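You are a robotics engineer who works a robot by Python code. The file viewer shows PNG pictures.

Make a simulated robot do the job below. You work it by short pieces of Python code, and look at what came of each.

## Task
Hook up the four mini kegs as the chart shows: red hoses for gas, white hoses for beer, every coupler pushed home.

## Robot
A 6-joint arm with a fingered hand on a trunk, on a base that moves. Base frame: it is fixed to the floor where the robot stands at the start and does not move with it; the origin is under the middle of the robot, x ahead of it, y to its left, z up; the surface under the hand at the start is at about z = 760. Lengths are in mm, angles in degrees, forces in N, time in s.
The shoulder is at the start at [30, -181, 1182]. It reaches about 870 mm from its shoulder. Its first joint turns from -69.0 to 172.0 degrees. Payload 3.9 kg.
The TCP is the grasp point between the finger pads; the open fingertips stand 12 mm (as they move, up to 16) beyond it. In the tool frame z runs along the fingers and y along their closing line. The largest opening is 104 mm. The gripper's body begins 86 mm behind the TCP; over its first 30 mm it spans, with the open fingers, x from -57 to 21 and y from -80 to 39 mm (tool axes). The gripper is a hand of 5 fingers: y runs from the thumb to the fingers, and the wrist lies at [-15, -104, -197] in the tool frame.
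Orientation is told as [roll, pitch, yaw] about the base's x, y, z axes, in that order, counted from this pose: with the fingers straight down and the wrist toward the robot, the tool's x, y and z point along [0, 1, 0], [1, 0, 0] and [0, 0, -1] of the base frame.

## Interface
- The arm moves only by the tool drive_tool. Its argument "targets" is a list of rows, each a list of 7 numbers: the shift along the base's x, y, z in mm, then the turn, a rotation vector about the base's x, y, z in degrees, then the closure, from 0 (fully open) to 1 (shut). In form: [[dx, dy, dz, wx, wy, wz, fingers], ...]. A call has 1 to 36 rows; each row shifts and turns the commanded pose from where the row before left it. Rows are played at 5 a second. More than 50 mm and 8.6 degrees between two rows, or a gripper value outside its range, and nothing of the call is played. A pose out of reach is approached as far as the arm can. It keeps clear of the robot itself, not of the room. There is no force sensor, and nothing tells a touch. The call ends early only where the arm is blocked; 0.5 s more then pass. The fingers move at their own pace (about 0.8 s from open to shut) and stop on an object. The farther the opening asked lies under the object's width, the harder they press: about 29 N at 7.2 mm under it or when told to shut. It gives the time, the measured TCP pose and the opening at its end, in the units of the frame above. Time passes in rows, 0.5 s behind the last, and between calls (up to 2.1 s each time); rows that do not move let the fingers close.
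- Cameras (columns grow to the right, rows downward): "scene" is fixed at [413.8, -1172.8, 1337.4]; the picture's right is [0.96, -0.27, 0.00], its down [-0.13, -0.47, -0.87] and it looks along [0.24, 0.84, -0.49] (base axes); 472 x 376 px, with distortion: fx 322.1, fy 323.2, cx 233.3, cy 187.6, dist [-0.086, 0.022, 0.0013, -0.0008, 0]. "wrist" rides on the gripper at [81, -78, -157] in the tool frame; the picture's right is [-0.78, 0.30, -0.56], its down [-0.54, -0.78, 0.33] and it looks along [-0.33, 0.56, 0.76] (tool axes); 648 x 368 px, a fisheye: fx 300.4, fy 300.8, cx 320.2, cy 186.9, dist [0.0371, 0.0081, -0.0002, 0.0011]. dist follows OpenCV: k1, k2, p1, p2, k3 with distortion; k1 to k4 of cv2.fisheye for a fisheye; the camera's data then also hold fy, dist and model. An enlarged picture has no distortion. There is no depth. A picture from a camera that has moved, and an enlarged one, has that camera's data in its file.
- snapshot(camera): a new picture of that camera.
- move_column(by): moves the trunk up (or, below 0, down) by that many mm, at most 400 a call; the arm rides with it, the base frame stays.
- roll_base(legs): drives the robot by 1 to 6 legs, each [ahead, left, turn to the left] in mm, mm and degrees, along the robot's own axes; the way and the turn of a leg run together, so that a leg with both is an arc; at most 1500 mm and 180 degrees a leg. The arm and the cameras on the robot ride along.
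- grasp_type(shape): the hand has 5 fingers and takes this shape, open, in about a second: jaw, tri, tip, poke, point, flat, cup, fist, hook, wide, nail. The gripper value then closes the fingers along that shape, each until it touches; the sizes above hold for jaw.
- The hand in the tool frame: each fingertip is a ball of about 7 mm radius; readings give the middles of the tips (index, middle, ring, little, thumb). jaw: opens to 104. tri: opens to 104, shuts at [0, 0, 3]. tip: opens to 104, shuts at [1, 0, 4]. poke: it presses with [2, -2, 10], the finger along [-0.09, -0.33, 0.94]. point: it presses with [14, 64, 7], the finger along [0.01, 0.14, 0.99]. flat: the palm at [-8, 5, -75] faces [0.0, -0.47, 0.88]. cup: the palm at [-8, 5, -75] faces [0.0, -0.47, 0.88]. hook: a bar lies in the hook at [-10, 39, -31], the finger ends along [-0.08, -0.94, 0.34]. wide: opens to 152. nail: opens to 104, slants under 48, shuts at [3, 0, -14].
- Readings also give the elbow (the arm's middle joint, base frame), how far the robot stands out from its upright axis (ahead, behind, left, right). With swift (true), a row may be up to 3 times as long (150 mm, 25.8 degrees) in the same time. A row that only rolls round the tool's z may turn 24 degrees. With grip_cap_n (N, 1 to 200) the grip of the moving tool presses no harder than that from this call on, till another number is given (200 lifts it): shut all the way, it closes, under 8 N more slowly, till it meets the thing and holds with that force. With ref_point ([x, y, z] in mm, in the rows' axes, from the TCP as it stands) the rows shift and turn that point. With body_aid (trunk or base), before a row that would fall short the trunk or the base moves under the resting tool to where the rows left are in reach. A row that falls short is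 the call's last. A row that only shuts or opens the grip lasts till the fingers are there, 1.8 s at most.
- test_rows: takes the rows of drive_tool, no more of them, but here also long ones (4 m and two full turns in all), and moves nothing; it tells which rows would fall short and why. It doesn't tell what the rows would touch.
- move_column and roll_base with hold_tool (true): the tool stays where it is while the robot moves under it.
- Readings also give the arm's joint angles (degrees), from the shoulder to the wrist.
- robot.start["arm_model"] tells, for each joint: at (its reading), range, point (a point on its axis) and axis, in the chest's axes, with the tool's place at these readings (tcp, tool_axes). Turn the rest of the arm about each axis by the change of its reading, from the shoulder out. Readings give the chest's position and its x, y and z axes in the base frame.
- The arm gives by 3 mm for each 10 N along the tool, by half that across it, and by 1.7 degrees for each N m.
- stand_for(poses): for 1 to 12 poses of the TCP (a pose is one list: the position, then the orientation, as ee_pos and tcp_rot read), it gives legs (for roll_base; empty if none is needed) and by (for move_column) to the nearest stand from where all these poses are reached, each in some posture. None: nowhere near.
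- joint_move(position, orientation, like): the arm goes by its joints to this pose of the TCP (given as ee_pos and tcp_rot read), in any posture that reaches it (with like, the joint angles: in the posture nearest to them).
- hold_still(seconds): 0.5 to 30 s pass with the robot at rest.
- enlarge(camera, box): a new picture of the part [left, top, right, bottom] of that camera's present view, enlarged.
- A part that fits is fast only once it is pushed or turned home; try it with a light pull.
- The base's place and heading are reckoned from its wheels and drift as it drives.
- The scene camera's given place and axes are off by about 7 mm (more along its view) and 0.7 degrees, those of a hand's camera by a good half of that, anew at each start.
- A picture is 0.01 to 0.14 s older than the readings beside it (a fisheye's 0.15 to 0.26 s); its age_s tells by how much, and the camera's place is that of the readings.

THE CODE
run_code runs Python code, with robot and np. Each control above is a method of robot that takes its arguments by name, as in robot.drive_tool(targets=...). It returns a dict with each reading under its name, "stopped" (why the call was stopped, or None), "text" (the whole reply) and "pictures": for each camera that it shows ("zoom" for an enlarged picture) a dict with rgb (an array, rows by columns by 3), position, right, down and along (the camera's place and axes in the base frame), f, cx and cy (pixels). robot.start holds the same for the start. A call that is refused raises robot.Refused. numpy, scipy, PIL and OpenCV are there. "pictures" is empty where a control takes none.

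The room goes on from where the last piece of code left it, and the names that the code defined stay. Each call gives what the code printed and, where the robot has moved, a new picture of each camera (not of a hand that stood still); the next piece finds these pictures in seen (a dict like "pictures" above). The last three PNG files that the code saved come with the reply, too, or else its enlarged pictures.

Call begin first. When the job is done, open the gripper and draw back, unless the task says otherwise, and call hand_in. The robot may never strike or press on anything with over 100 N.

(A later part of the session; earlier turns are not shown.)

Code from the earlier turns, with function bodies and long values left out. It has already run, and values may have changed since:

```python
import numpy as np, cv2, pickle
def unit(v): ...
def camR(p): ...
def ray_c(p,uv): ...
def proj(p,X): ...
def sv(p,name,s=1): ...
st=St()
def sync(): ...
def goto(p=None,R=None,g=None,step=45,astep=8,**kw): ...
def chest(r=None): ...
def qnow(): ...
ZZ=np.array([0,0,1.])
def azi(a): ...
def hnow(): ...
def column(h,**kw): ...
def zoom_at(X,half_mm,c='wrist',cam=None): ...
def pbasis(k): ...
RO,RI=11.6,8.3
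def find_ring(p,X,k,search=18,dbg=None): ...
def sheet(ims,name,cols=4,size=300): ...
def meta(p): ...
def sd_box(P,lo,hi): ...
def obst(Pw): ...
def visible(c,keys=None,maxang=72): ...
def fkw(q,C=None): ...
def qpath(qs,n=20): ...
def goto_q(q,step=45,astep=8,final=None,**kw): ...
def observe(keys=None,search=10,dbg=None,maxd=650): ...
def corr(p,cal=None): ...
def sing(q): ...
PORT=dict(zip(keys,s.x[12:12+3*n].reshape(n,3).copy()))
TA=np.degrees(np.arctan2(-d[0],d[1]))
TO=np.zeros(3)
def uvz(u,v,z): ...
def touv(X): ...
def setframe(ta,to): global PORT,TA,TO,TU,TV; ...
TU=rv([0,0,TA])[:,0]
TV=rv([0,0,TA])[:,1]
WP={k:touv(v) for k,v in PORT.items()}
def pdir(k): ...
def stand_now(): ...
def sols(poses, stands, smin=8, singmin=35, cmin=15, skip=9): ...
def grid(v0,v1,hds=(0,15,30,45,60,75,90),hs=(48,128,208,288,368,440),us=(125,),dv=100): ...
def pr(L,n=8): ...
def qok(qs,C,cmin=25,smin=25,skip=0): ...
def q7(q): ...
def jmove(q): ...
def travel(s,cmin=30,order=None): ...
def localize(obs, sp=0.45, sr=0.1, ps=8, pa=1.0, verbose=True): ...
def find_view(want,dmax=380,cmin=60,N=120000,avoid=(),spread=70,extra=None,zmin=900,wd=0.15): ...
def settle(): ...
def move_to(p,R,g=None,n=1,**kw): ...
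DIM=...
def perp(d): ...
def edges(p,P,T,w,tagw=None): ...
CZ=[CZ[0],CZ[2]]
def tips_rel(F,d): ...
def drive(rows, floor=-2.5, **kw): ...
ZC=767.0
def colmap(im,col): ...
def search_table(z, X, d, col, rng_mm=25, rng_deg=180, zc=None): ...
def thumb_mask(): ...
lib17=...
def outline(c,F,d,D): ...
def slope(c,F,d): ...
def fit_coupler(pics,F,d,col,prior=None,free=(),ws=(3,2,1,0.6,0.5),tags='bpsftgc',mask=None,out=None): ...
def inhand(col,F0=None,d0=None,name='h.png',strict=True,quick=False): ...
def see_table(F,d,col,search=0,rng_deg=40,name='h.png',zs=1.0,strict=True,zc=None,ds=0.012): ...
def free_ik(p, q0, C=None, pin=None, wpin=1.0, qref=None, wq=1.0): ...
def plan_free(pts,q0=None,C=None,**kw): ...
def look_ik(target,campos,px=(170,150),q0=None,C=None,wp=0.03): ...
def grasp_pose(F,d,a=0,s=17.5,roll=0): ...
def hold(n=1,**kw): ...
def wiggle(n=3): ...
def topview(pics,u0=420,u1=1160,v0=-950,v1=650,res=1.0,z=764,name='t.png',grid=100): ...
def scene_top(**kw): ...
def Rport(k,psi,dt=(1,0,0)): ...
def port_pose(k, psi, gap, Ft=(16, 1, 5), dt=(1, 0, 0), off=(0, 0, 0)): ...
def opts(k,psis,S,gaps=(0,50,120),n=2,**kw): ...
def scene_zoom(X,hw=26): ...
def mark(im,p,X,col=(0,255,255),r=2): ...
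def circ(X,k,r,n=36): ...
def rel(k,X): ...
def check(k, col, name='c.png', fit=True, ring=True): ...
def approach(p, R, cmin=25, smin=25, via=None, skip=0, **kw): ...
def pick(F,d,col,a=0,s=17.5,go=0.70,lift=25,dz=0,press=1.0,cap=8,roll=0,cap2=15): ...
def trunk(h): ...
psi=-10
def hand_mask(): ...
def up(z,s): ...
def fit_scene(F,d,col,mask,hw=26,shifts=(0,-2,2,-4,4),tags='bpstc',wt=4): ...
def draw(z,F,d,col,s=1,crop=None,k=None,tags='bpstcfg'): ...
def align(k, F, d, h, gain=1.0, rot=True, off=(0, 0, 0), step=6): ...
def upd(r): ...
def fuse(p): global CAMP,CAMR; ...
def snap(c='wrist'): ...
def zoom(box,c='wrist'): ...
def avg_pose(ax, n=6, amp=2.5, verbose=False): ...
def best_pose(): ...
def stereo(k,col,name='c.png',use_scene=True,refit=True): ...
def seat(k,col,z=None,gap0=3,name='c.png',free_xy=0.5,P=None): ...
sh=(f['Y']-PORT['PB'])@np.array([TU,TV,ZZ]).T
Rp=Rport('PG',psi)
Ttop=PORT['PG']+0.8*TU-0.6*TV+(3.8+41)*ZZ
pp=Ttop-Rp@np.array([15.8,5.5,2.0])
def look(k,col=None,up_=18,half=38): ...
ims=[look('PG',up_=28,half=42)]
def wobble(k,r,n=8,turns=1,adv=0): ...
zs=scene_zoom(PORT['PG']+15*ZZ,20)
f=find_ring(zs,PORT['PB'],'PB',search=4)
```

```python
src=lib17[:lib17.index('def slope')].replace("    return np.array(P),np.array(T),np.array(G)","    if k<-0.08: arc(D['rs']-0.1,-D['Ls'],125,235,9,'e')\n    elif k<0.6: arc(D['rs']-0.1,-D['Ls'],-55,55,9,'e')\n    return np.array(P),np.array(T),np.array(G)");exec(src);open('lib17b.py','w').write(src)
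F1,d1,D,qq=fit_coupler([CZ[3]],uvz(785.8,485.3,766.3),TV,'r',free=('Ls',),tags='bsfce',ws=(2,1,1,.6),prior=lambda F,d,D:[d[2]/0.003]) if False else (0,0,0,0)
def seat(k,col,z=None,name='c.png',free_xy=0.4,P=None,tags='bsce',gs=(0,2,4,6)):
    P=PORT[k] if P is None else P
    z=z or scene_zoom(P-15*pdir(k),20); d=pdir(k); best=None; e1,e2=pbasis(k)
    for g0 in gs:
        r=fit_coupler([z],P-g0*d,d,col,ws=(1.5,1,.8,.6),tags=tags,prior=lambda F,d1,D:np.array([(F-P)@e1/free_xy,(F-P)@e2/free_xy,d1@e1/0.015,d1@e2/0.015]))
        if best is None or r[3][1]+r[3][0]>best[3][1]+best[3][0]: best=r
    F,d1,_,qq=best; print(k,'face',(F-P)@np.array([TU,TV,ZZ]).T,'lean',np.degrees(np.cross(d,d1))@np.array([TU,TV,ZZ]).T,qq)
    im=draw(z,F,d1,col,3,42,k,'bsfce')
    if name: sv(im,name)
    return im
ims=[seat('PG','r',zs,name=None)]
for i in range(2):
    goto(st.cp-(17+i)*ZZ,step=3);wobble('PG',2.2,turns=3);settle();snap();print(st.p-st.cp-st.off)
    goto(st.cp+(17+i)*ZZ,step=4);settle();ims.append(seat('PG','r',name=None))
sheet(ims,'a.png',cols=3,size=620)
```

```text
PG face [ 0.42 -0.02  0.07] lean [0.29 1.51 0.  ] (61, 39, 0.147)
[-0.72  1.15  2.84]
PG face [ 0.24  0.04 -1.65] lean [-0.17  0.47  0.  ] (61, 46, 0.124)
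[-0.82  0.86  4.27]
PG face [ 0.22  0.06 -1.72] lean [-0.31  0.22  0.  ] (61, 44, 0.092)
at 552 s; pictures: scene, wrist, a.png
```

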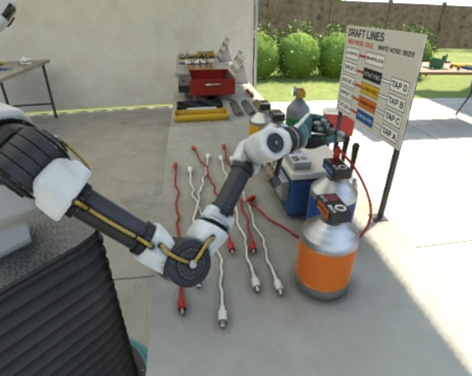

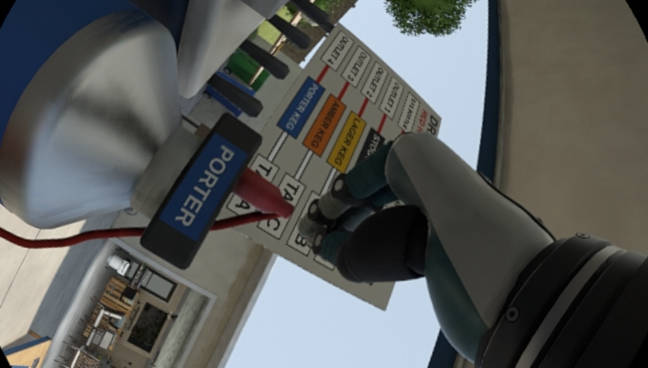

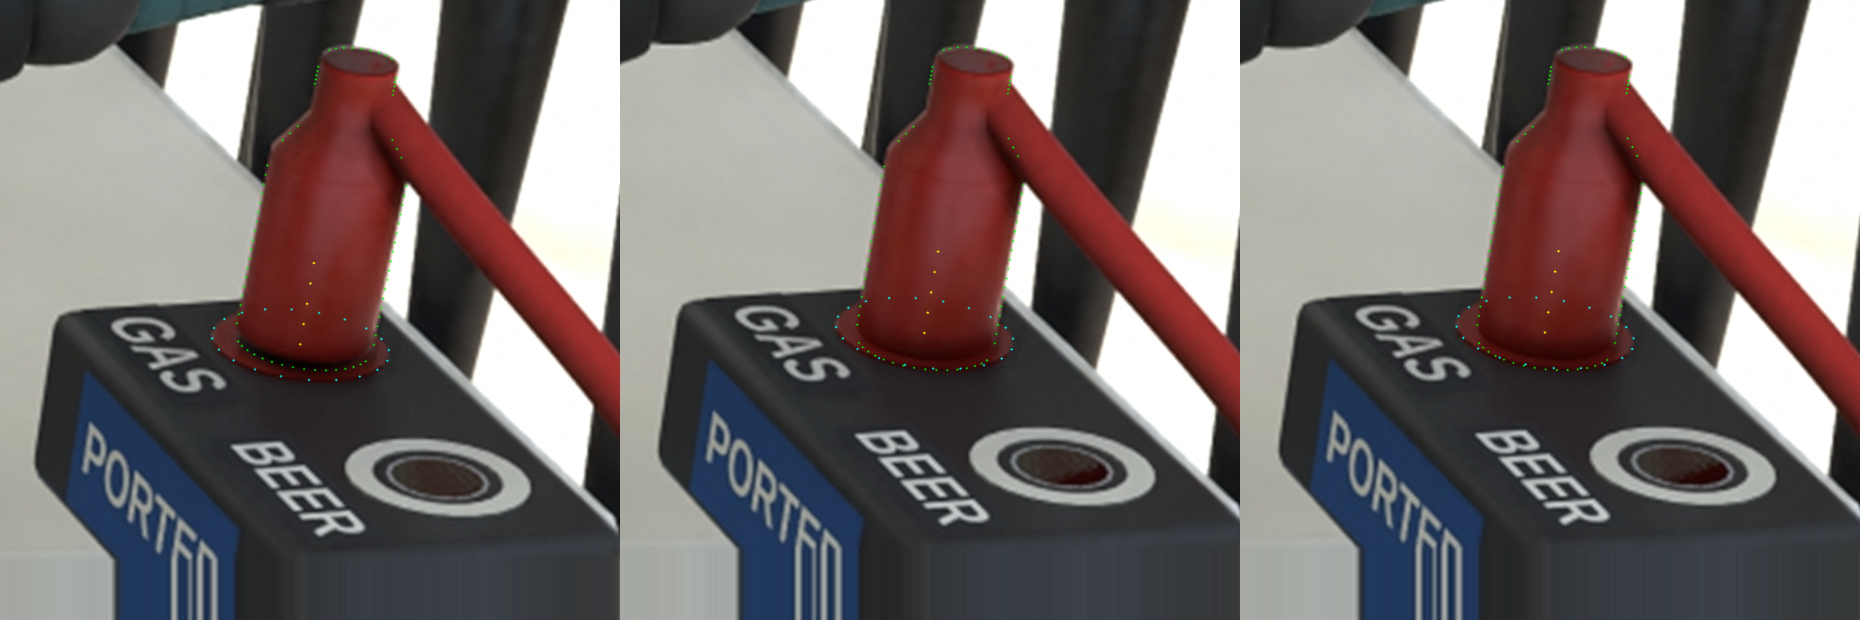

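```python
for c_ in 'rw': DIM[c_].update(Ls=39.6)
DONE={'PG':'r'}
goto(st.cp+70*ZZ-110*TU,g=0.7);settle()
_=scene_top(v0=-800,v1=400)
Xc=uvz(742,-178,767);dc=azi(70)
g,Rg=grasp_pose(Xc+14*dc,dc)
S=[(*stand_now()[:3],h) for h in (208,288,345,400,450)]
print('pick');pr(sols([(g+[0,0,100],Rg),(g,Rg)],S,smin=0,cmin=-20))
st.Ft=np.array([16,1,4.5]);st.dt=np.array([1.,0,0])
O=opts('M4',(-20,0,20),S,gaps=(0,60,150),n=2)
print('other');pr(sols([(g+[0,0,100],Rg),(g,Rg)],grid(-600,300,us=(115,)),cmin=0),14)
O=opts('M4',(-10,10),grid(-600,300,us=(115,)),gaps=(0,60,150),n=10)
```

```text
pick
6 (111, -497, 46, 288) [  55.    1.   64.  148.   96. -124.] [  53.    1.   49.  148.   82. -115.] 16
6 (111, -497, 46, 208) [  62.    2.   78.  146.  109. -133.] [  55.    2.   72.  148.   98. -126.] 16
psi -20
10 (111, -497, 46, 345) [ 32.  10.  54. -94. -24.  14.] [ 39.   5.  75. -50. -34. -41.] 18
10 (111, -497, 46, 400) [  34.   11.   40. -117.  -25.   40.] [ 35.   7.  67. -63. -28. -24.] 18
psi 0
18 (111, -497, 46, 288) [ 28.  13.  82. -12. -17. -67.] [ 39.  15.  96.   0. -42. -78.] 26
psi 20
36 (111, -497, 46, 208) [ 31.  33. 102.  44. -31. -96.] [ 48.  36. 105.  42. -50. -88.] 27
26 (111, -497, 46, 288) [  25.   28.   90.   58.  -24. -117.] [ 36.  32.  99.  43. -40. -96.] 27
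other
36 (115, 200, 15, 288) [ 20.  46.  94.  25. -79.  36.] [ 17.  38.  83.  17. -65.  34.] 16
36 (115, 100, 30, 440) [ -4.  43.  88.  12. -61.  58.] [  3.  31.  66.   3. -45.  53.] 16
34 (115, 200, 15, 368) [ 18.  37.  82.  17. -68.  32.] [ 19.  30.  64.  11. -52.  29.] 16
32 (115, -200, 60, 440) [-12.  40.  99.   2. -83.  90.] [ -6.  28.  78.  -9. -67.  88.] 16
30 (115, 0, 30, 368) [  7.  32. 100.   3. -82.  54.] [  6.  25.  84.  -4. -66.  54.] 16
29 (115, 0, 45, 440) [-25.  55.  99.  12. -64.  89.] [-12.  36.  78.  -1. -53.  77.] 16
29 (115, -100, 45, 440) [ -4.  33.  95.  -2. -77.  72.] [ -0.  24.  75. -11. -60.  73.] 16
29 (115, 300, 15, 288) [ 17.  58.  82.  39. -66.  31.] [ 18.  47.  70.  31. -56.  25.] 16
29 (115, -300, 75, 440) [-20.  50.  99.  12. -86. 108.] [-10.  34.  77.  -3. -72. 101.] 16
28 (115, 100, 30, 368) [ -9.  56. 100.  21. -68.  67.] [ -3.  40.  83.   9. -57.  57.] 16
27 (115, 300, 0, 208) [ 54.  31.  78.  19. -88.  10.] [ 45.  29.  73.  18. -74.  11.] 16
27 (115, -100, 45, 368) [ -5.  42. 108.   7. -88.  75.] [ -3.  31.  91.  -4. -73.  72.] 16
27 (115, 200, 30, 440) [-14.  56.  81.  25. -47.  60.] [  1.  40.  57.  17. -36.  46.] 16
26 (115, -600, 90, 128) [   3.  114.   77. -100.   89.  -79.] [ -11.  113.   78. -100.   77.  -71.] 16
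psi -10
39 (115, 100, 0, 128) [  57.   37.   90.   75.  -48. -117.] [  78.   34.   86.   66.  -63. -108.] 10
35 (115, -500, 60, 208) [ 19.  40. 100. -29. -43. -27.] [ 39.  43. 109.  -8. -61. -49.] 23
35 (115, 100, 0, 208) [  49.   32.   77.   83.  -44. -136.] [  64.   32.   81.   70.  -55. -118.] 23
34 (115, -100, 15, 208) [ 31.  29. 104.  40. -34. -96.] [ 49.  31. 107.  38. -53. -88.] 23
33 (115, 200, 0, 128) [  65.   46.   71.   94.  -53. -136.] [  87.   41.   65.   79.  -66. -124.] 23
33 (115, -600, 75, 288) [ 11.  43.  79. -49. -40.   2.] [ 18.  53.  95. -23. -54. -21.] 23
29 (115, -100, 15, 288) [  25.   24.   92.   52.  -25. -115.] [ 36.  28. 101.  39. -42. -96.] 23
28 (115, -500, 60, 208) [-38. 117. 102. -19. -67.  58.] [-10. 110. 109.  -5. -57.  30.] 23
28 (115, -200, 30, 208) [ 17.  40. 109.   6. -27. -56.] [ 36.  47. 116.  23. -49. -62.] 23
28 (115, -500, 60, 288) [ 15.  32.  84. -49. -30. -11.] [ 26.  37. 101. -19. -49. -42.] 23
psi 10
34 (115, 0, 0, 128) [  63.   32.   85.   90.  -62. -130.] [  83.   29.   80.   81.  -72. -118.] 10
34 (115, -100, 15, 208) [  35.   44.   94.   95.  -39. -132.] [  51.   45.   98.   82.  -51. -111.] 28
33 (115, -600, 60, 208) [ 29.  33.  95.  -1. -28. -58.] [ 47.  36. 101.  13. -50. -70.] 22
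33 (115, -300, 30, 208) [ 27.  35. 108.  50. -32. -98.] [ 45.  38. 111.  48. -51. -87.] 24
31 (115, -200, 15, 208) [  38.   26.   99.   69.  -45. -121.] [  54.   26.  102.   60.  -59. -105.] 27
30 (115, -100, 15, 128) [  42.   55.  105.   91.  -37. -114.] [  67.   48.  101.   80.  -59. -100.] 23
28 (115, 100, 0, 128) [  71.   40.   65.  103.  -70. -144.] [  92.   37.   59.   90.  -79. -132.] 28
28 (115, -300, 30, 288) [  21.   30.   96.   63.  -26. -120.] [ 32.  34. 105.  49. -41. -97.] 28
27 (115, -200, 15, 288) [  33.   22.   85.   81.  -41. -142.] [  43.   24.   96.   64.  -51. -117.] 28
27 (115, -500, 45, 208) [ 33.  22. 101.  19. -34. -86.] [ 51.  24. 105.  21. -55. -84.] 4
at 556 s; pictures: scene, wrist, t.png
```

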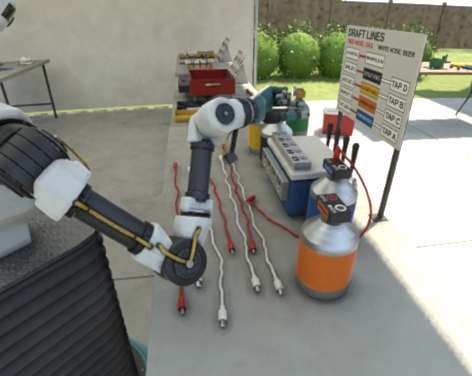

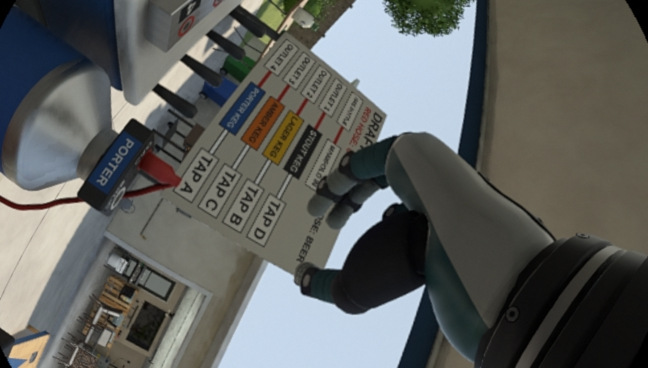

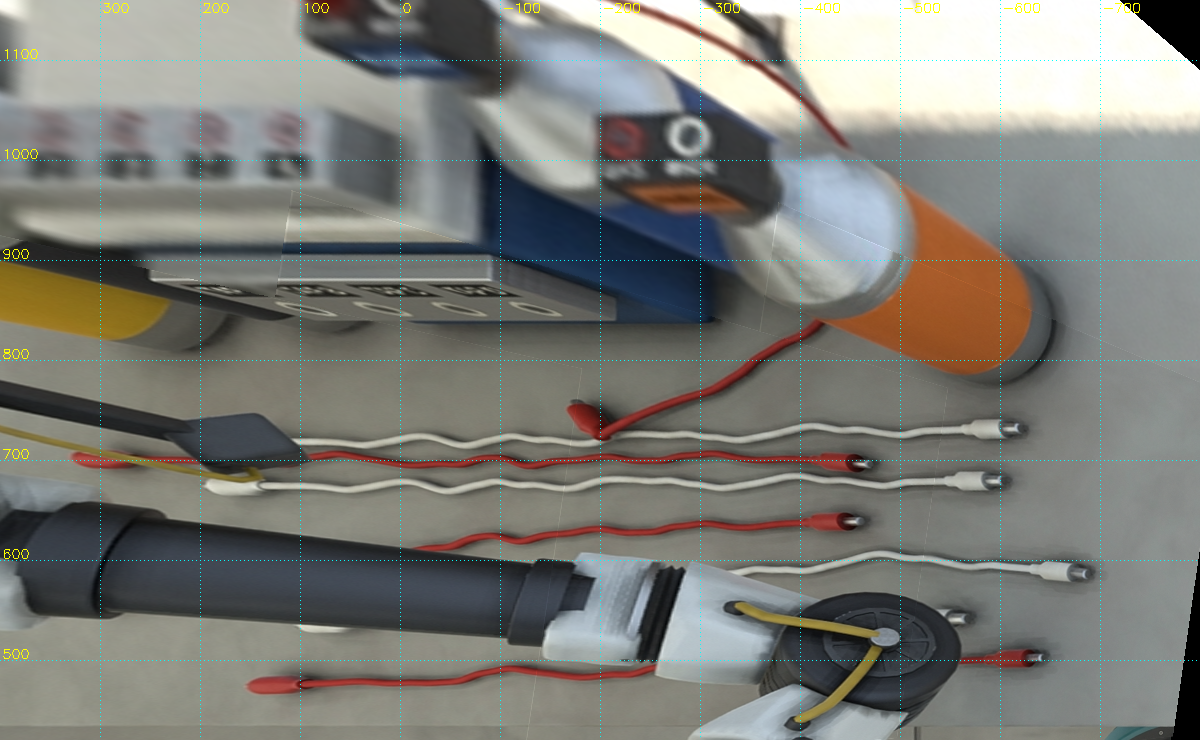

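```python
lib30=r'''
def neg(L): return [l for l in L if l[2][0][4]<0 and l[2][0][1]<75]
def both(X,d,k,psis,v0,v1,hds=(0,15,30,45,60,75,90),us=(115,),n=8,dv=75,cmin=5):
    G=grid(v0,v1,us=us,hds=hds,hs=(168,208,248,288,345,400,450),dv=dv); g,Rg=grasp_pose(X+14*d,d)
    A=neg(sols([(g+[0,0,100],Rg),(g,Rg)],G,cmin=cmin)); bestA={}
    for a in A: bestA.setdefault(a[1][:3],a)
    out=[]
    if k:
        for psi in psis:
            B=neg(sols([port_pose(k,psi,gp,(15,1,4.5)) for gp in (0,60,130)],[s for s in G if s[:3] in bestA],cmin=cmin)); seen_=set()
            for b in B:
                if b[1][:3] not in seen_: seen_.add(b[1][:3]); a=bestA[b[1][:3]]; out.append((min(a[0],b[0]),psi,a,b))
    out.sort(key=lambda t:-t[0])
    for s,psi,a,b in out[:n]: print(round(s),'psi',psi,a[1],a[2][1].round(),round(a[3]),'| h',b[1][3],b[2][0].round(),round(b[3]))
    if not out: pr(A,n)
    return out
def find_scene(u,v,az,col,rng_mm=20,rng_deg=180,name='h.png'):
    X=uvz(u,v,ZC); z=scene_zoom(X,22); F,d,sc=search_table(z,X,azi(az),col,rng_mm,rng_deg)
    F,d,_,qq=fit_coupler([z],F,d,col,ws=(3,2,1.5,1),prior=lambda F,d,D:np.array([(F[2]-ZC)/0.2,d[2]/0.005]))
    print('scene F',touv(F),'az',round(np.degrees(np.arctan2(d@TV,d@TU))),qq)
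    if name: sv(draw(z,F,d,col,2,60),name)
    return F,d
'''
open('lib30.py','w').write(lib30); exec(lib30)
F,d=find_scene(742,-185,35,'r',rng_deg=40)
O=both(F-14*d,d,'M4',(-30,-15,0,15),-500,325)
```

```text
scene F [ 754.1  -184.24  766.96] az 36 (56, 32, 0.095)
20 psi -30 (115, 250, 0, 248) [ 46.  15.  61. -15. -75.  47.] 31 | h 168 [  55.   39.   73.   68.  -34. -121.] 9
20 psi -15 (115, 250, 0, 248) [ 46.  15.  61. -15. -75.  47.] 31 | h 168 [  66.   44.   54.   97.  -52. -150.] 21
20 psi -30 (115, -125, 45, 450) [ 14.  17.  58. -20. -77. 100.] 31 | h 450 [ -7.  43.  61. -98. -31.  61.] 9
20 psi -30 (115, 325, 0, 208) [ 52.  24.  61.  -6. -77.  42.] 31 | h 168 [  68.   44.   50.   87.  -41. -146.] 9
19 psi -30 (115, 100, 15, 345) [ 27.  14.  64. -21. -74.  68.] 31 | h 208 [ 23.  48.  92.  15. -17. -58.] 9
16 psi -30 (115, 25, 30, 400) [ 14.  21.  67. -17. -75.  84.] 31 | h 400 [   2.   51.   59. -131.  -18.   95.] 9
16 psi -15 (115, 100, 15, 345) [ 27.  14.  64. -21. -74.  68.] 31 | h 288 [  22.   53.   76.  115.  -20. -153.] 21
15 psi -30 (115, -200, 45, 450) [ 23.  10.  47. -28. -76. 103.] 31 | h 400 [ -1.  37.  71. -80. -31.  33.] 9
at 556 s; pictures: h.png
```

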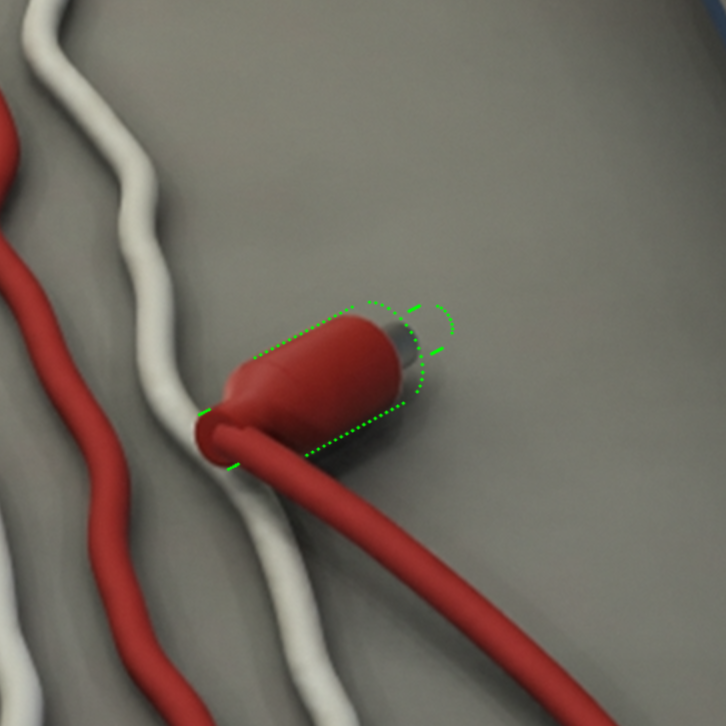

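```python
lib31=r'''
QC=np.array([8,30,112,0,-85,60.])
def carry(q=None,h=450,**kw):
    # raise the trunk and take a high, compact posture
    q=QC if q is None else q
    column(h); c,s,sc=qok([qnow(),q],chest()); print('carry',touv(fkw(q)[0]).round(),round(c),round(s),round(sc))
    assert c>30 and s>min(22,sing(qnow())[0]-2) and sc>15
    sync(); goto_q(q,**kw)
def free_keys(): return [k for k in PORT if k not in DONE]
def relocate(want=None,search=24,ps=25,pa=2,name='a.png',keep=None,**kw):
    if want:
        q=find_view(want,**dict(dict(dmax=450,spread=80,zmin=1000,wd=0.15),**kw)); assert q is not None,'no view'
        sync(); goto_q(q,step=30,astep=6)
    settle(); dbg=[]; o=observe(free_keys(),search=search,dbg=dbg)
    if name and dbg: sheet(dbg,name,cols=6,size=200)
    assert len(o)>=(1 if keep else 2),'too few rings'
    st.obs=(keep or [])+[o]; localize(st.obs,ps=ps,pa=pa)
def observe(keys=None,search=10,dbg=None,maxd=600):
    cam=snap(); out=[]
    for k in visible(corr(cam),keys,maxang=70):
        if np.linalg.norm(cam['position']-PORT[k])>maxd: continue
        z=zoom_at(PORT[k],search+22,cam=corr(cam)); f=find_ring(corr(z),PORT[k],k,search=search,dbg=dbg)
        if f and f['rms']<0.2 and f['peak']>0.3 and f['n']>55 and abs(f['rad']-RO)<0.8:
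            f['cam']=meta(z); f['d']=ray_c(z,f['uv'])[0]; out.append(f)
    if len(out)>2:
        S=np.array([f['Y']-PORT[f['k']] for f in out if len(f['k'])>1] or [np.zeros(3)]); m=np.median(S,0)
        out=[f for f in out if len(f['k'])==1 or np.linalg.norm(f['Y']-PORT[f['k']]-m)<10]
    return out
'''
open('lib31.py','w').write(lib31); exec(lib31)
Ftab=touv(F);carry(np.array([10,35,105,0,-85,85.]))
travel((115,-50,40,450))
relocate(['M4','M2'],zmin=950)
sv(snap(),'b.png',1.5)
```

```text
carry [ 793. -483. 1042.] 61 114 164
stand [115. -55.  40. 448.] move_first 65
loc [['M2', 'M3', 'M4']] shift [-1.82  1.13  0.  ] dyaw -0.03 maxres 0.3
at 570 s; pictures: scene, wrist, a.png, b.png
```

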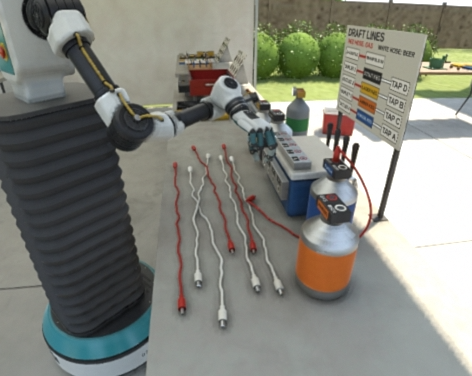

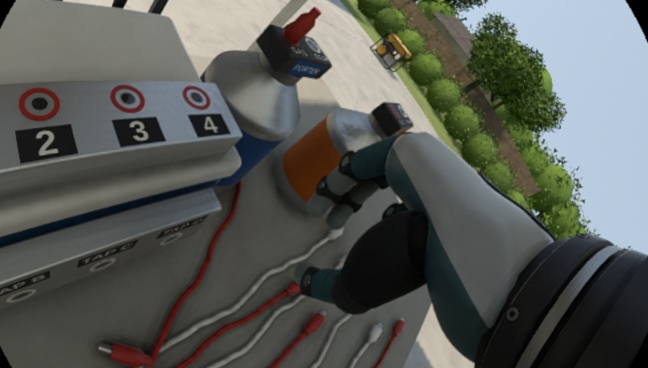

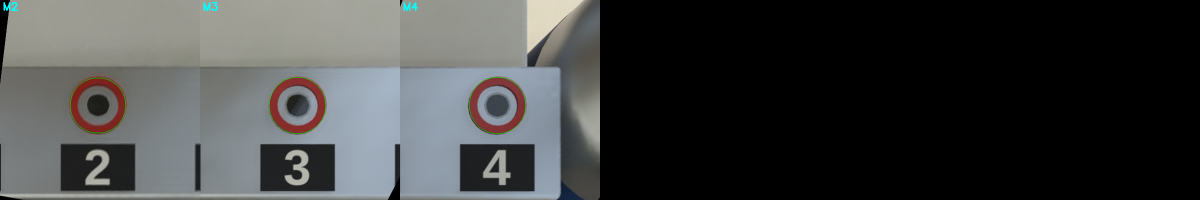

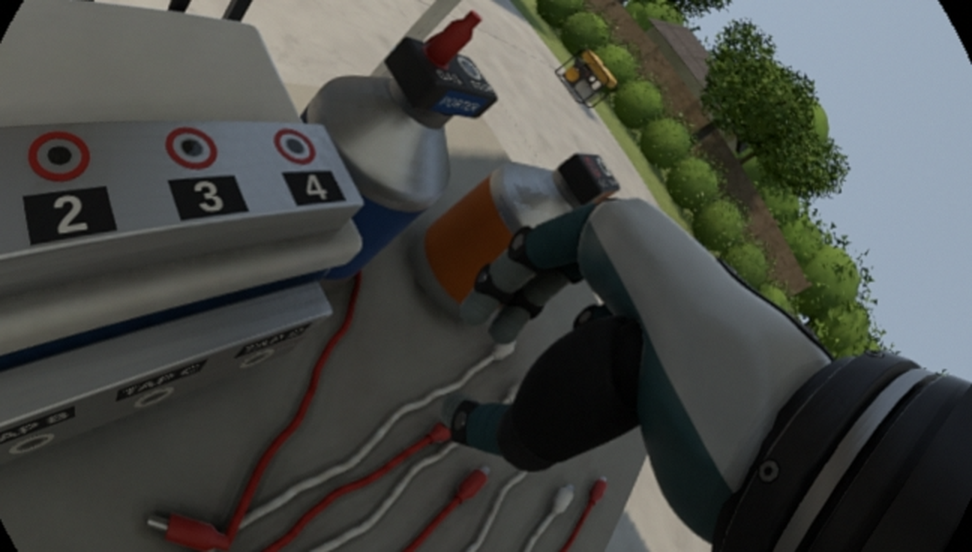

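```python
_obst=obst
def obst(Pw):
    o=_obst(Pw); P=touv(Pw); L=[]
    for k in DONE:
        c=WP[k]
        L.append(sd_box(P,c-[41,9,9],c+[0,9,9]) if len(k)==1 else sd_box(P,c-[9,9,0],c+[9,9,41]))
    if L: o['plugs']=np.minimum.reduce(L)
    return o
F,d=see_table(uvz(*Ftab),azi(40),'r',search=15,strict=False)
g,Rg=grasp_pose(F,d,s=20);pr(sols([(g+[0,0,100],Rg),(g,Rg)],[(*stand_now()[:3],h) for h in (345,400,448)],smin=0,cmin=0))
```

```text
table F [ 748.7  -190.71  768.58] az 45.7 dz -0.05 (94, 79, 0.042) score 0.82
27 (117, -56, 40, 448) [  2.  29.  89.  -8. -87.  85.] [  5.  22.  67. -16. -69.  88.] 32
21 (117, -56, 40, 400) [  2.  33.  97.  -3. -94.  84.] [  3.  25.  79. -12. -78.  86.] 32
12 (117, -56, 40, 345) [   3.   40.  106.    3. -103.   86.] [  2.  30.  91.  -7. -87.  86.] 32
at 570 s; pictures: h.png
```

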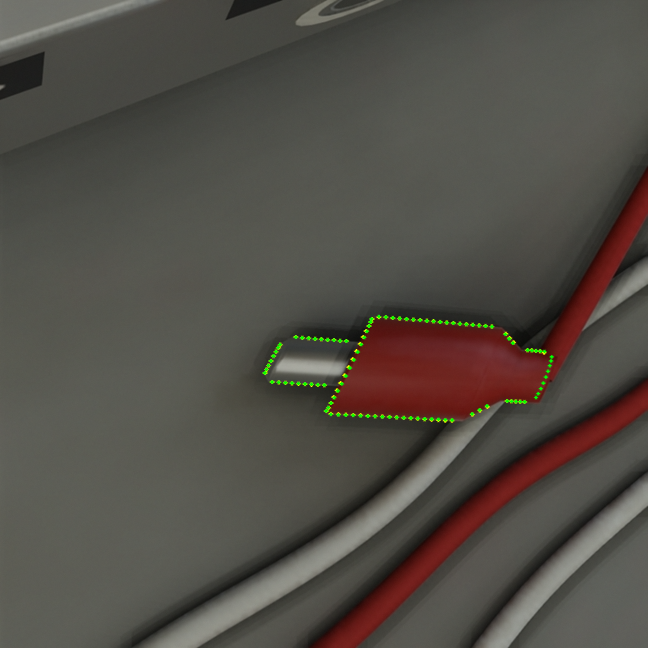

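```python
approach(g+[0,0,100],Rg)
pick(F,d,'r',s=19.5,go=0.72)
```

```text
table F [ 749.02 -190.49  768.13] az 48.3 dz -0.04 (108, 70, 0.069) score 0.0
down [ 1.88 -0.06  4.9 ]
Traceback (most recent call last):
  File "code94", line 3, in <module>
    pick(F,d,'r',s=19.5,go=0.72)
    ~~~~^^^^^^^^^^^^^^^^^^^^^^^^
RuntimeError: fingers did not get down
at 576 s; pictures: scene, wrist, h.png
```

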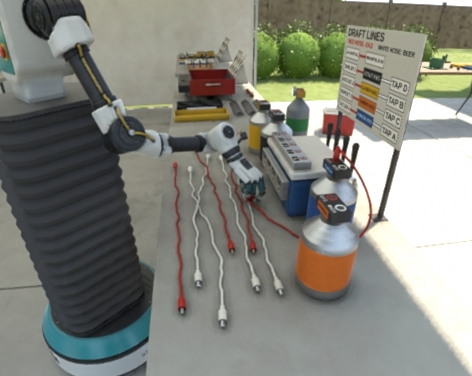

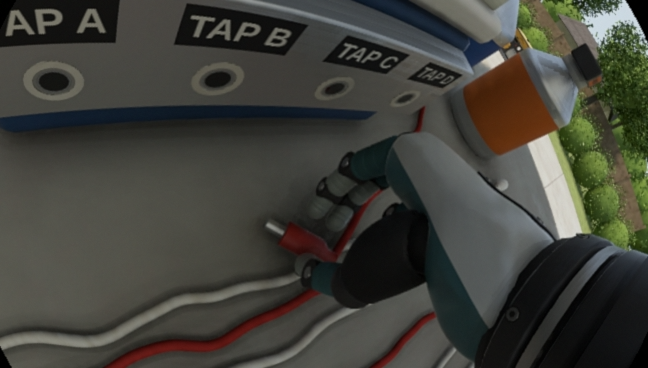

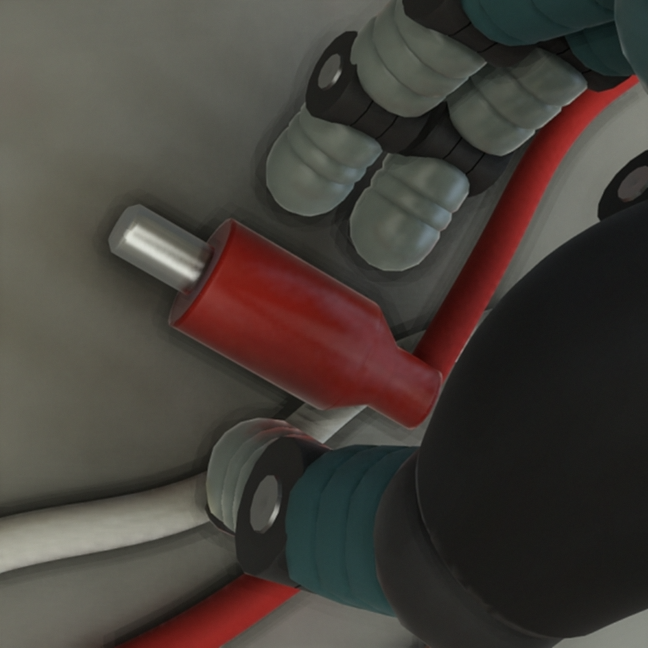

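```python
lib32=r'''
def pick(F,d,col,a=0,s=19.5,go=0.70,lift=25,dz=0,press=1.0,cap=8,roll=0,cap2=15,slide=0,side=0,spread=None,loose=False):
    g,Rg=grasp_pose(F,d,a,s,roll); g=g+[0,0,dz]
    move_to(g+[0,0,30],Rg,go); sync(); goto(g+[0,0,10],Rg,step=12); settle()
    kw=dict(zc=ZC+dz,zs=3 if loose else 0.4,ds=0.1 if loose else 0.012)
    F,d=see_table(F,d,col,name=None,**kw); ims=[st.im]
    g,Rg=grasp_pose(F,d,a,s,roll); g=g+[0,0,dz]; sync()
    if slide or side:
        o=slide*Rg[:,0]+side*Rg[:,1]; goto(g+o+[0,0,10],Rg); goto(g+o+[0,0,0.8],Rg,step=5); print('beside',st.p-g-o); goto(g+[0,0,0.8],Rg,step=4)
        if spread: goto(g=spread); goto(g=go)
        settle(); F,d=see_table(F,d,col,name=None,**kw); ims=[st.im]; g,Rg=grasp_pose(F,d,a,s,roll); g=g+[0,0,dz]; sync(); e=np.zeros(3)
    else:
        goto(g+[0,0,3],Rg); snap(); e=(g+[0,0,3]-st.p)*0.7
    goto(g-[0,0,press]+np.clip(e,-2,2),Rg); snap(); e=st.p-g; print('down',e@np.array([d,np.cross(d,ZZ),ZZ]).T)
    if e[2]>2.0:
        sv(zoom([255,170,385,310]),'h.png'); goto(st.cp+[0,0,15]); raise RuntimeError('fingers did not get down')
    st.Ft=st.R.T@(F-st.p); st.dt=st.R.T@d
    goto(g=0.78,grip_cap_n=cap); st.g=1.0; hold(); hold(5); hold(4)
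    print('closed',st.r['finger_gap'],st.p-g)
    goto(st.cp+[0,0,lift],step=8); hold(2,grip_cap_n=cap2); settle()
    assert st.r['finger_gap']>5,'empty hand'
    ims.append(inhand(col,name=None,strict=False)); print(st.r['fingertips']); sheet(ims,'h.png',cols=2,size=560)
'''
open('lib32.py','w').write(lib32); exec(lib32)
pick(F,d,'r',s=19.5,go=0.72,slide=17,loose=True)
```

```text
table F [ 749.33 -189.59  767.23] az 45.5 dz -0.18 (108, 95, 0.023) score 0.0
beside [0.65 0.15 1.2 ]
table F [ 749.57 -191.28  768.2 ] az 44.5 dz -0.1 (108, 95, 0.017) score 0.0
down [ 1.92 -0.37  0.05]
closed 17.3 [ 0.04  0.7  -0.2 ]
inhand F [18.6   3.48  6.74] tip [32.01  3.94  8.27] tilt 6.5 yaw 1.9 (88, 81, 0.04) gap 16.2
[[8.5, 15.4, 3.8], [-9.1, 14.0, 2.7], [-25.1, -3.8, -65.2], [-36.8, -5.2, -69.7], [0.4, -12.3, 2.7]]
at 590 s; pictures: scene, wrist, h.png
```

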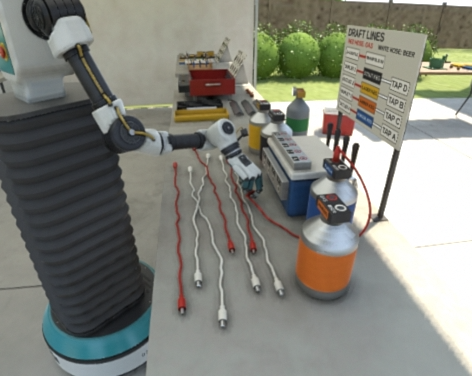

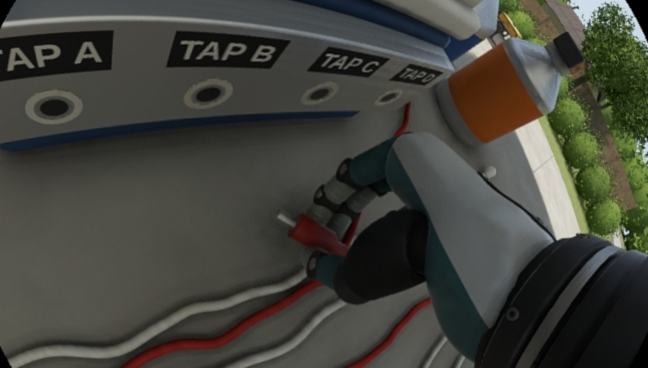

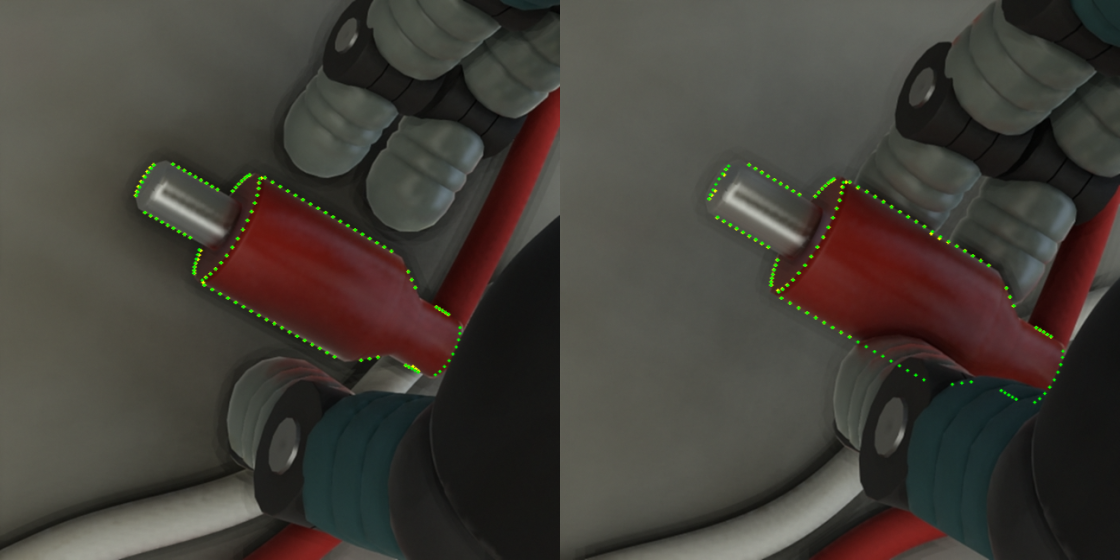

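```python
goto(st.cp+[0,0,40]-20*TU,step=15);settle();inhand('r',name=None)
sv(scene_zoom(st.p-25*ZZ,35),'b.png',2)
O=opts('M4',(-10,0,10,20),grid(-400,0,us=(115,),hds=(15,30,45),hs=(208,248,288),dv=50),gaps=(0,60,150),n=4)
```

```text
inhand F [19.08  3.27  5.99] tip [32.5   3.76  7.45] tilt 6.2 yaw 2.1 (91, 73, 0.041) gap 16.4
psi -10
39 (115, -50, 15, 208) [ 31.  40. 103.  49. -37. -91.] [ 51.  42. 104.  49. -57. -86.] 30
37 (115, -50, 15, 248) [ 27.  36.  97.  51. -34. -99.] [ 43.  40. 102.  48. -52. -89.] 30
35 (115, -100, 15, 208) [ 34.  30. 105.  39. -43. -92.] [ 53.  31. 106.  39. -63. -86.] 30
33 (115, -350, 45, 288) [ 13.  31.  98. -15. -30. -42.] [ 26.  39. 111.   3. -54. -54.] 30
psi 0
41 (115, -100, 15, 208) [  34.   38.  102.   63.  -42. -105.] [ 54.  38. 103.  59. -60. -94.] 33
38 (115, -100, 15, 248) [  31.   35.   96.   66.  -39. -113.] [ 46.  37. 100.  59. -55. -98.] 33
35 (115, -100, 15, 288) [  29.   32.   90.   70.  -37. -123.] [  41.   35.   98.   60.  -51. -103.] 33
34 (115, -50, 15, 208) [  32.   48.   99.   76.  -37. -110.] [ 51.  48.  99.  70. -55. -97.] 33
psi 10
40 (115, -100, 15, 208) [  38.   44.   95.   86.  -46. -122.] [  56.   43.   96.   78.  -61. -106.] 35
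39 (115, -150, 15, 208) [  39.   35.   98.   74.  -49. -116.] [  57.   34.   99.   67.  -64. -103.] 35
39 (115, -100, 15, 248) [  35.   40.   89.   88.  -46. -131.] [  49.   42.   93.   79.  -58. -112.] 35
39 (115, -50, 15, 208) [  37.   51.   89.  100.  -46. -130.] [  56.   51.   91.   88.  -60. -112.] 35
psi 20
41 (115, -150, 15, 208) [  44.   38.   89.   92.  -57. -131.] [  61.   38.   90.   84.  -68. -114.] 34
37 (115, -300, 30, 208) [  31.   44.  104.   74.  -40. -109.] [ 51.  45. 105.  69. -58. -96.] 34
37 (115, -350, 30, 208) [  36.   32.  103.   63.  -47. -108.] [ 55.  32. 104.  58. -64. -96.] 34
36 (115, -300, 30, 248) [  28.   40.   98.   77.  -39. -118.] [  44.   43.  103.   69.  -54. -100.] 34
at 592 s; pictures: scene, wrist, b.png
```

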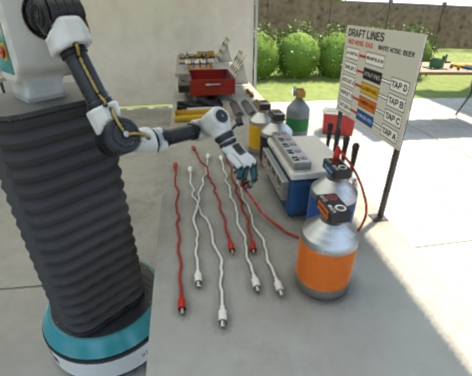

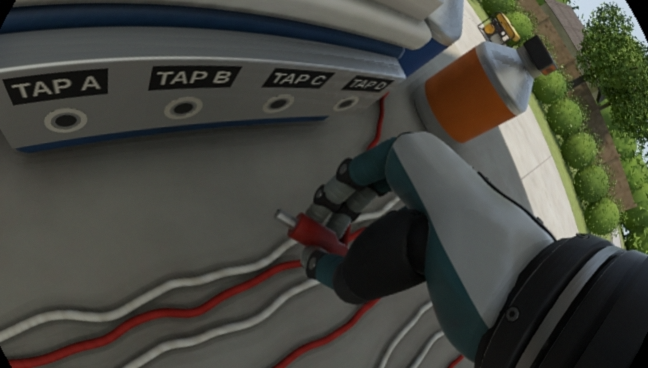

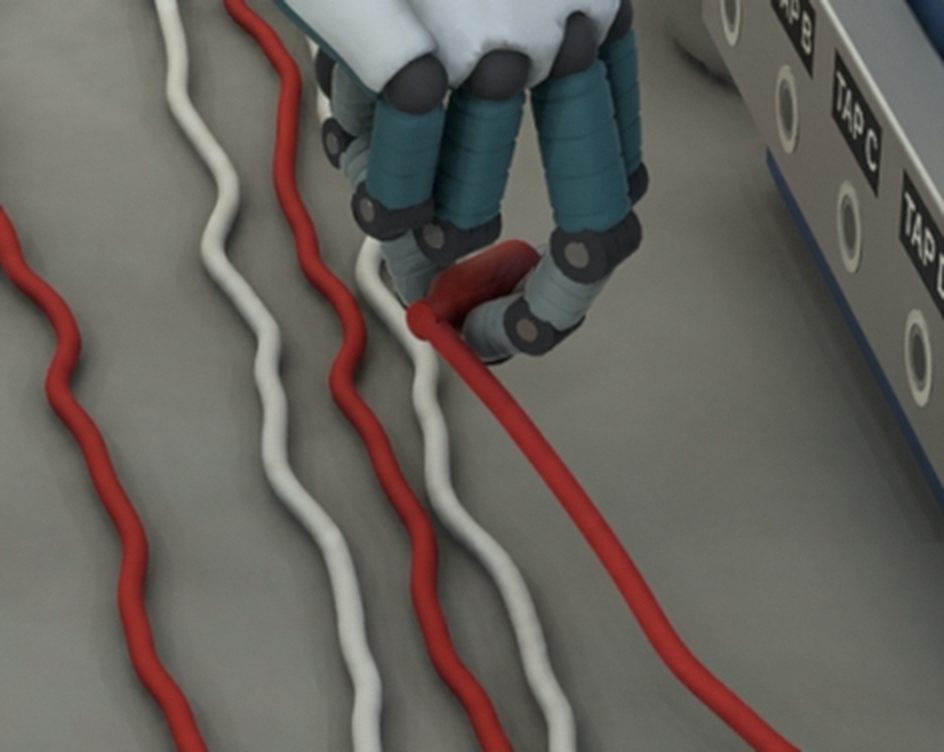

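```python
goto(uvz(700,-200,960),step=25)
travel((115,-70,15,450));print(touv(st.p),qnow())
q=find_view(['M4','M3','M2'],dmax=450,spread=70,zmin=1000);print(q,touv(fkw(q)[0]))
def hose_dir(qs,anchor,C=None):
    for q in qpath(qs,5):
        p,R=fkw(q,C); a=uvz(*anchor)-p; print(touv(p).round(),'down',(-R[2]).round(1),'anchor',(R.T@unit(a)).round(1),round(np.linalg.norm(a)))
hose_dir([qnow(),q],(860,-440,765))
psi=-10;pH,RH=port_pose('M4',psi,150,st.Ft,st.dt)
L=neg(sols([(pH-60*TU,RH)],[(*stand_now()[:3],h) for h in (248,300,345,400,450)]));pr(L)
```

```text
stand [116. -70.  16. 448.] turn_first 103
[ 588.27 -439.05  958.2 ] [  -1.5   33.9  108.9   -3.2 -104.9   86.4]
[  10.36   30.62  111.38   16.95 -103.94  121.57] [ 668.15 -325.36 1008.1 ]
[ 588. -436.  961.] down [-0. -0.  1.] anchor [0.8 0.3 0.6] 335
[ 610. -409.  967.] down [-0.1  0.1  1. ] anchor [0.6 0.4 0.7] 323
[ 631. -381.  978.] down [-0.2  0.2  0.9] anchor [0.5 0.5 0.7] 318
[ 650. -353.  991.] down [-0.3  0.4  0.9] anchor [0.4 0.6 0.7] 321
[ 668. -325. 1008.] down [-0.4  0.5  0.8] anchor [0.3 0.7 0.7] 330
37 (116, -70, 16, 400) [ 14.  36. 107.  40. -32. -88.] [ 14.  36. 107.  40. -32. -88.] 185
33 (116, -70, 16, 345) [ 18.  40. 111.  39. -38. -81.] [ 18.  40. 111.  39. -38. -81.] 185
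32 (116, -70, 16, 450) [ 11.  33. 102.  44. -27. -96.] [ 11.  33. 102.  44. -27. -96.] 185
30 (116, -70, 16, 300) [ 23.  44. 114.  40. -42. -76.] [ 23.  44. 114.  40. -42. -76.] 171
26 (116, -70, 16, 248) [ 30.  50. 118.  42. -48. -71.] [ 30.  50. 118.  42. -48. -71.] 139
at 597 s; pictures: scene, wrist
```

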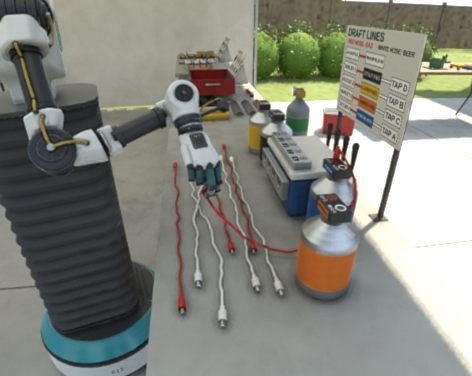

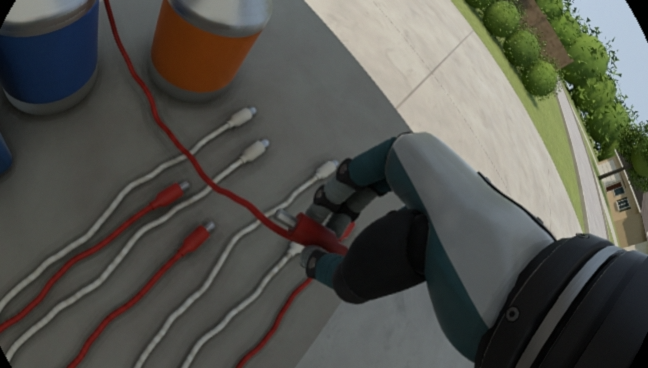

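```python
sync();goto_q(q,step=25,astep=6);relocate(search=15,ps=10)
pH,RH=port_pose('M4',psi,150,st.Ft,st.dt)
hose_dir([qnow(),L[2][2][0]],(860,-440,765))
approach(pH-60*TU,RH,step=25,astep=6);trunk(230);settle();inhand('r',name='h.png')
move_to(*port_pose('M4',psi,160,st.Ft,st.dt),step=25);relocate(search=5,ps=3,pa=0.5,keep=st.obs)
sv(zoom([250,90,400,260],'scene'),'b.png',2)
```

```text
loc [['M1', 'M2', 'M3', 'M4', 'PB']] shift [3.36 9.52 0.  ] dyaw 0.66 maxres 1.0
[ 663. -333. 1008.] down [-0.4  0.5  0.8] anchor [0.3 0.7 0.7] 331
[ 685. -289. 1007.] down [-0.4  0.2  0.9] anchor [-0.3  0.8  0.5] 335
[ 717. -277. 1015.] down [-0.1 -0.2  1. ] anchor [-0.7  0.1  0.7] 331
[ 768. -280. 1048.] down [ 0.6 -0.3  0.7] anchor [ 0.1 -0.5  0.9] 338
[ 812. -291. 1116.] down [1.  0.  0.1] anchor [ 0.9 -0.3  0.3] 385
  no: [ 14.  38.  80. -88.  22.  36.] 152 1 164
inhand F [20.97  1.22  3.28] tip [34.46  1.45  3.81] tilt 2.3 yaw 1.0 (91, 80, 0.055) gap 13.5
loc [['M1', 'M2', 'M3', 'M4', 'PB'], ['M3', 'M4']] shift [ 0.29 -0.3   0.  ] dyaw -0.02 maxres 1.0
at 616 s; pictures: scene, wrist, h.png, a.png, b.png
```

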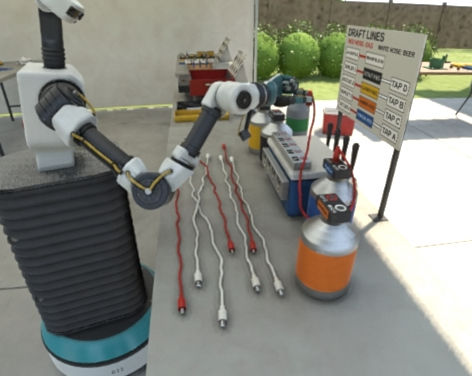

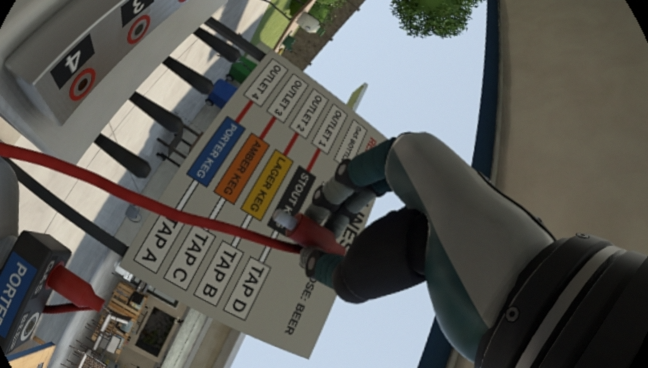

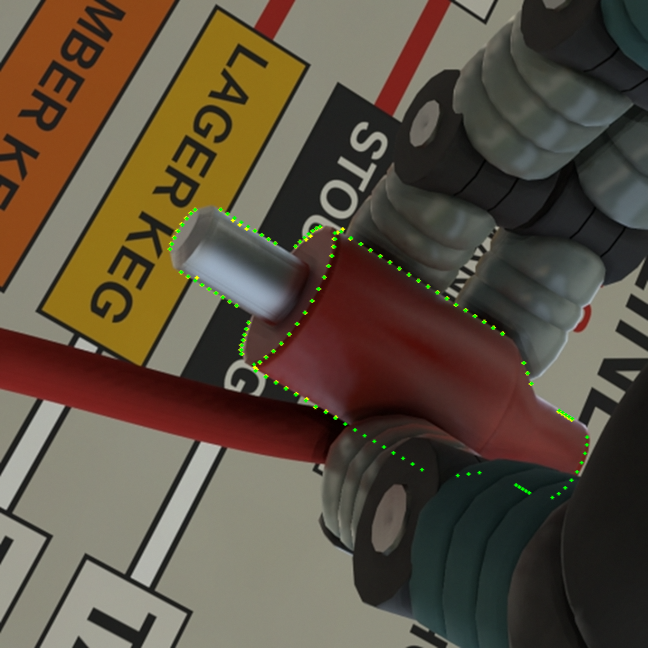

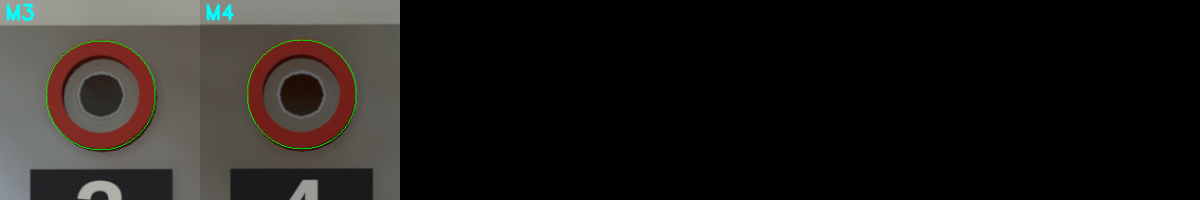

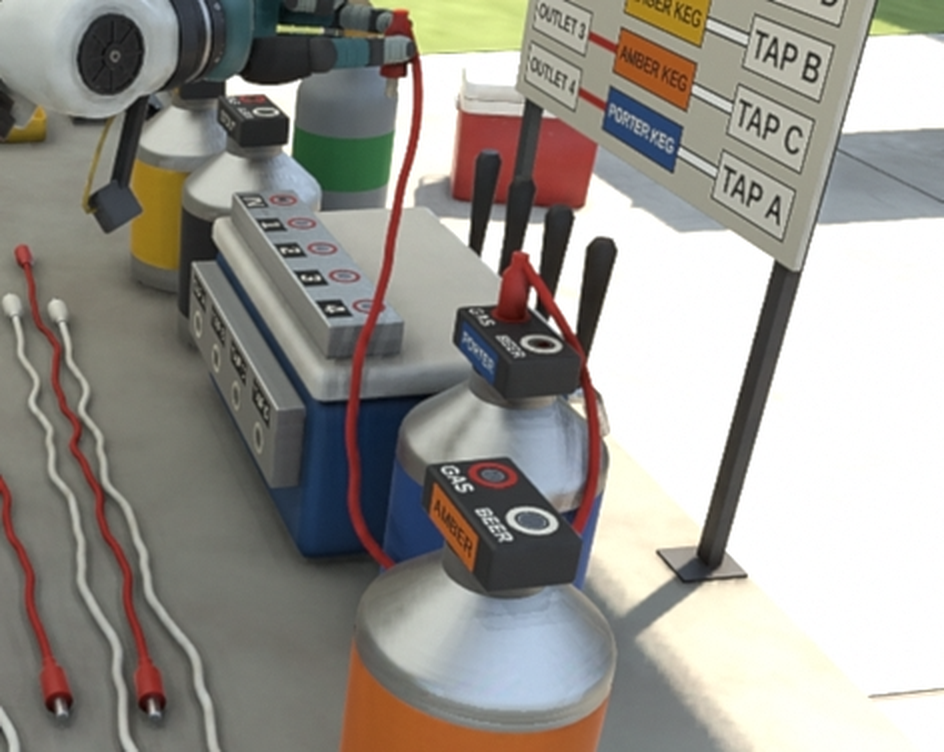

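```python
import inspect,glob,os
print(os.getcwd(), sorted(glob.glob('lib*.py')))
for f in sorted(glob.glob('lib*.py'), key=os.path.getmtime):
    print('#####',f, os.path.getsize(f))
print(st.p, st.g, st.Ft, st.dt, stand_now(), hnow(), qnow())
```

```text
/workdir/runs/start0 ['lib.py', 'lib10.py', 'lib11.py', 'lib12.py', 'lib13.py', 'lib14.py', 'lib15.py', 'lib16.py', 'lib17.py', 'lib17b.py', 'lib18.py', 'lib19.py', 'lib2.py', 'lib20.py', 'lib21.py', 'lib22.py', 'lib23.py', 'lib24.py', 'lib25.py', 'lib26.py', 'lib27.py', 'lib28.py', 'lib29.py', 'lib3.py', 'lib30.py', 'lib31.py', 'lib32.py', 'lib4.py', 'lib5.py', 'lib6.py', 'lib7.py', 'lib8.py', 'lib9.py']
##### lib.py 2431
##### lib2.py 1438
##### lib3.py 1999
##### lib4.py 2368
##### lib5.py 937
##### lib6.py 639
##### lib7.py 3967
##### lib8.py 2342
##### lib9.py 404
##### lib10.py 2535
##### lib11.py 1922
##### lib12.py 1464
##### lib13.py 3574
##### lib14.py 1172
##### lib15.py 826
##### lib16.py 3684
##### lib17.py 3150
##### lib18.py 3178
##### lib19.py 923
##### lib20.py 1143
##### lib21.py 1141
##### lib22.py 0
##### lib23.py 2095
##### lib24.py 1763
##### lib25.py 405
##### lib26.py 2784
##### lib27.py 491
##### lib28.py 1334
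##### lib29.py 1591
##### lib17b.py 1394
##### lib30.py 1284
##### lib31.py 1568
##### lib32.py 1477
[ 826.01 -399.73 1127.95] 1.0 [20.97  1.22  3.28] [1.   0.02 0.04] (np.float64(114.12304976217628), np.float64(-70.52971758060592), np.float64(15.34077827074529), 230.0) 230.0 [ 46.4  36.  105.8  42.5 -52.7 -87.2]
at 616 s; pictures: none, as the robot has not moved
```

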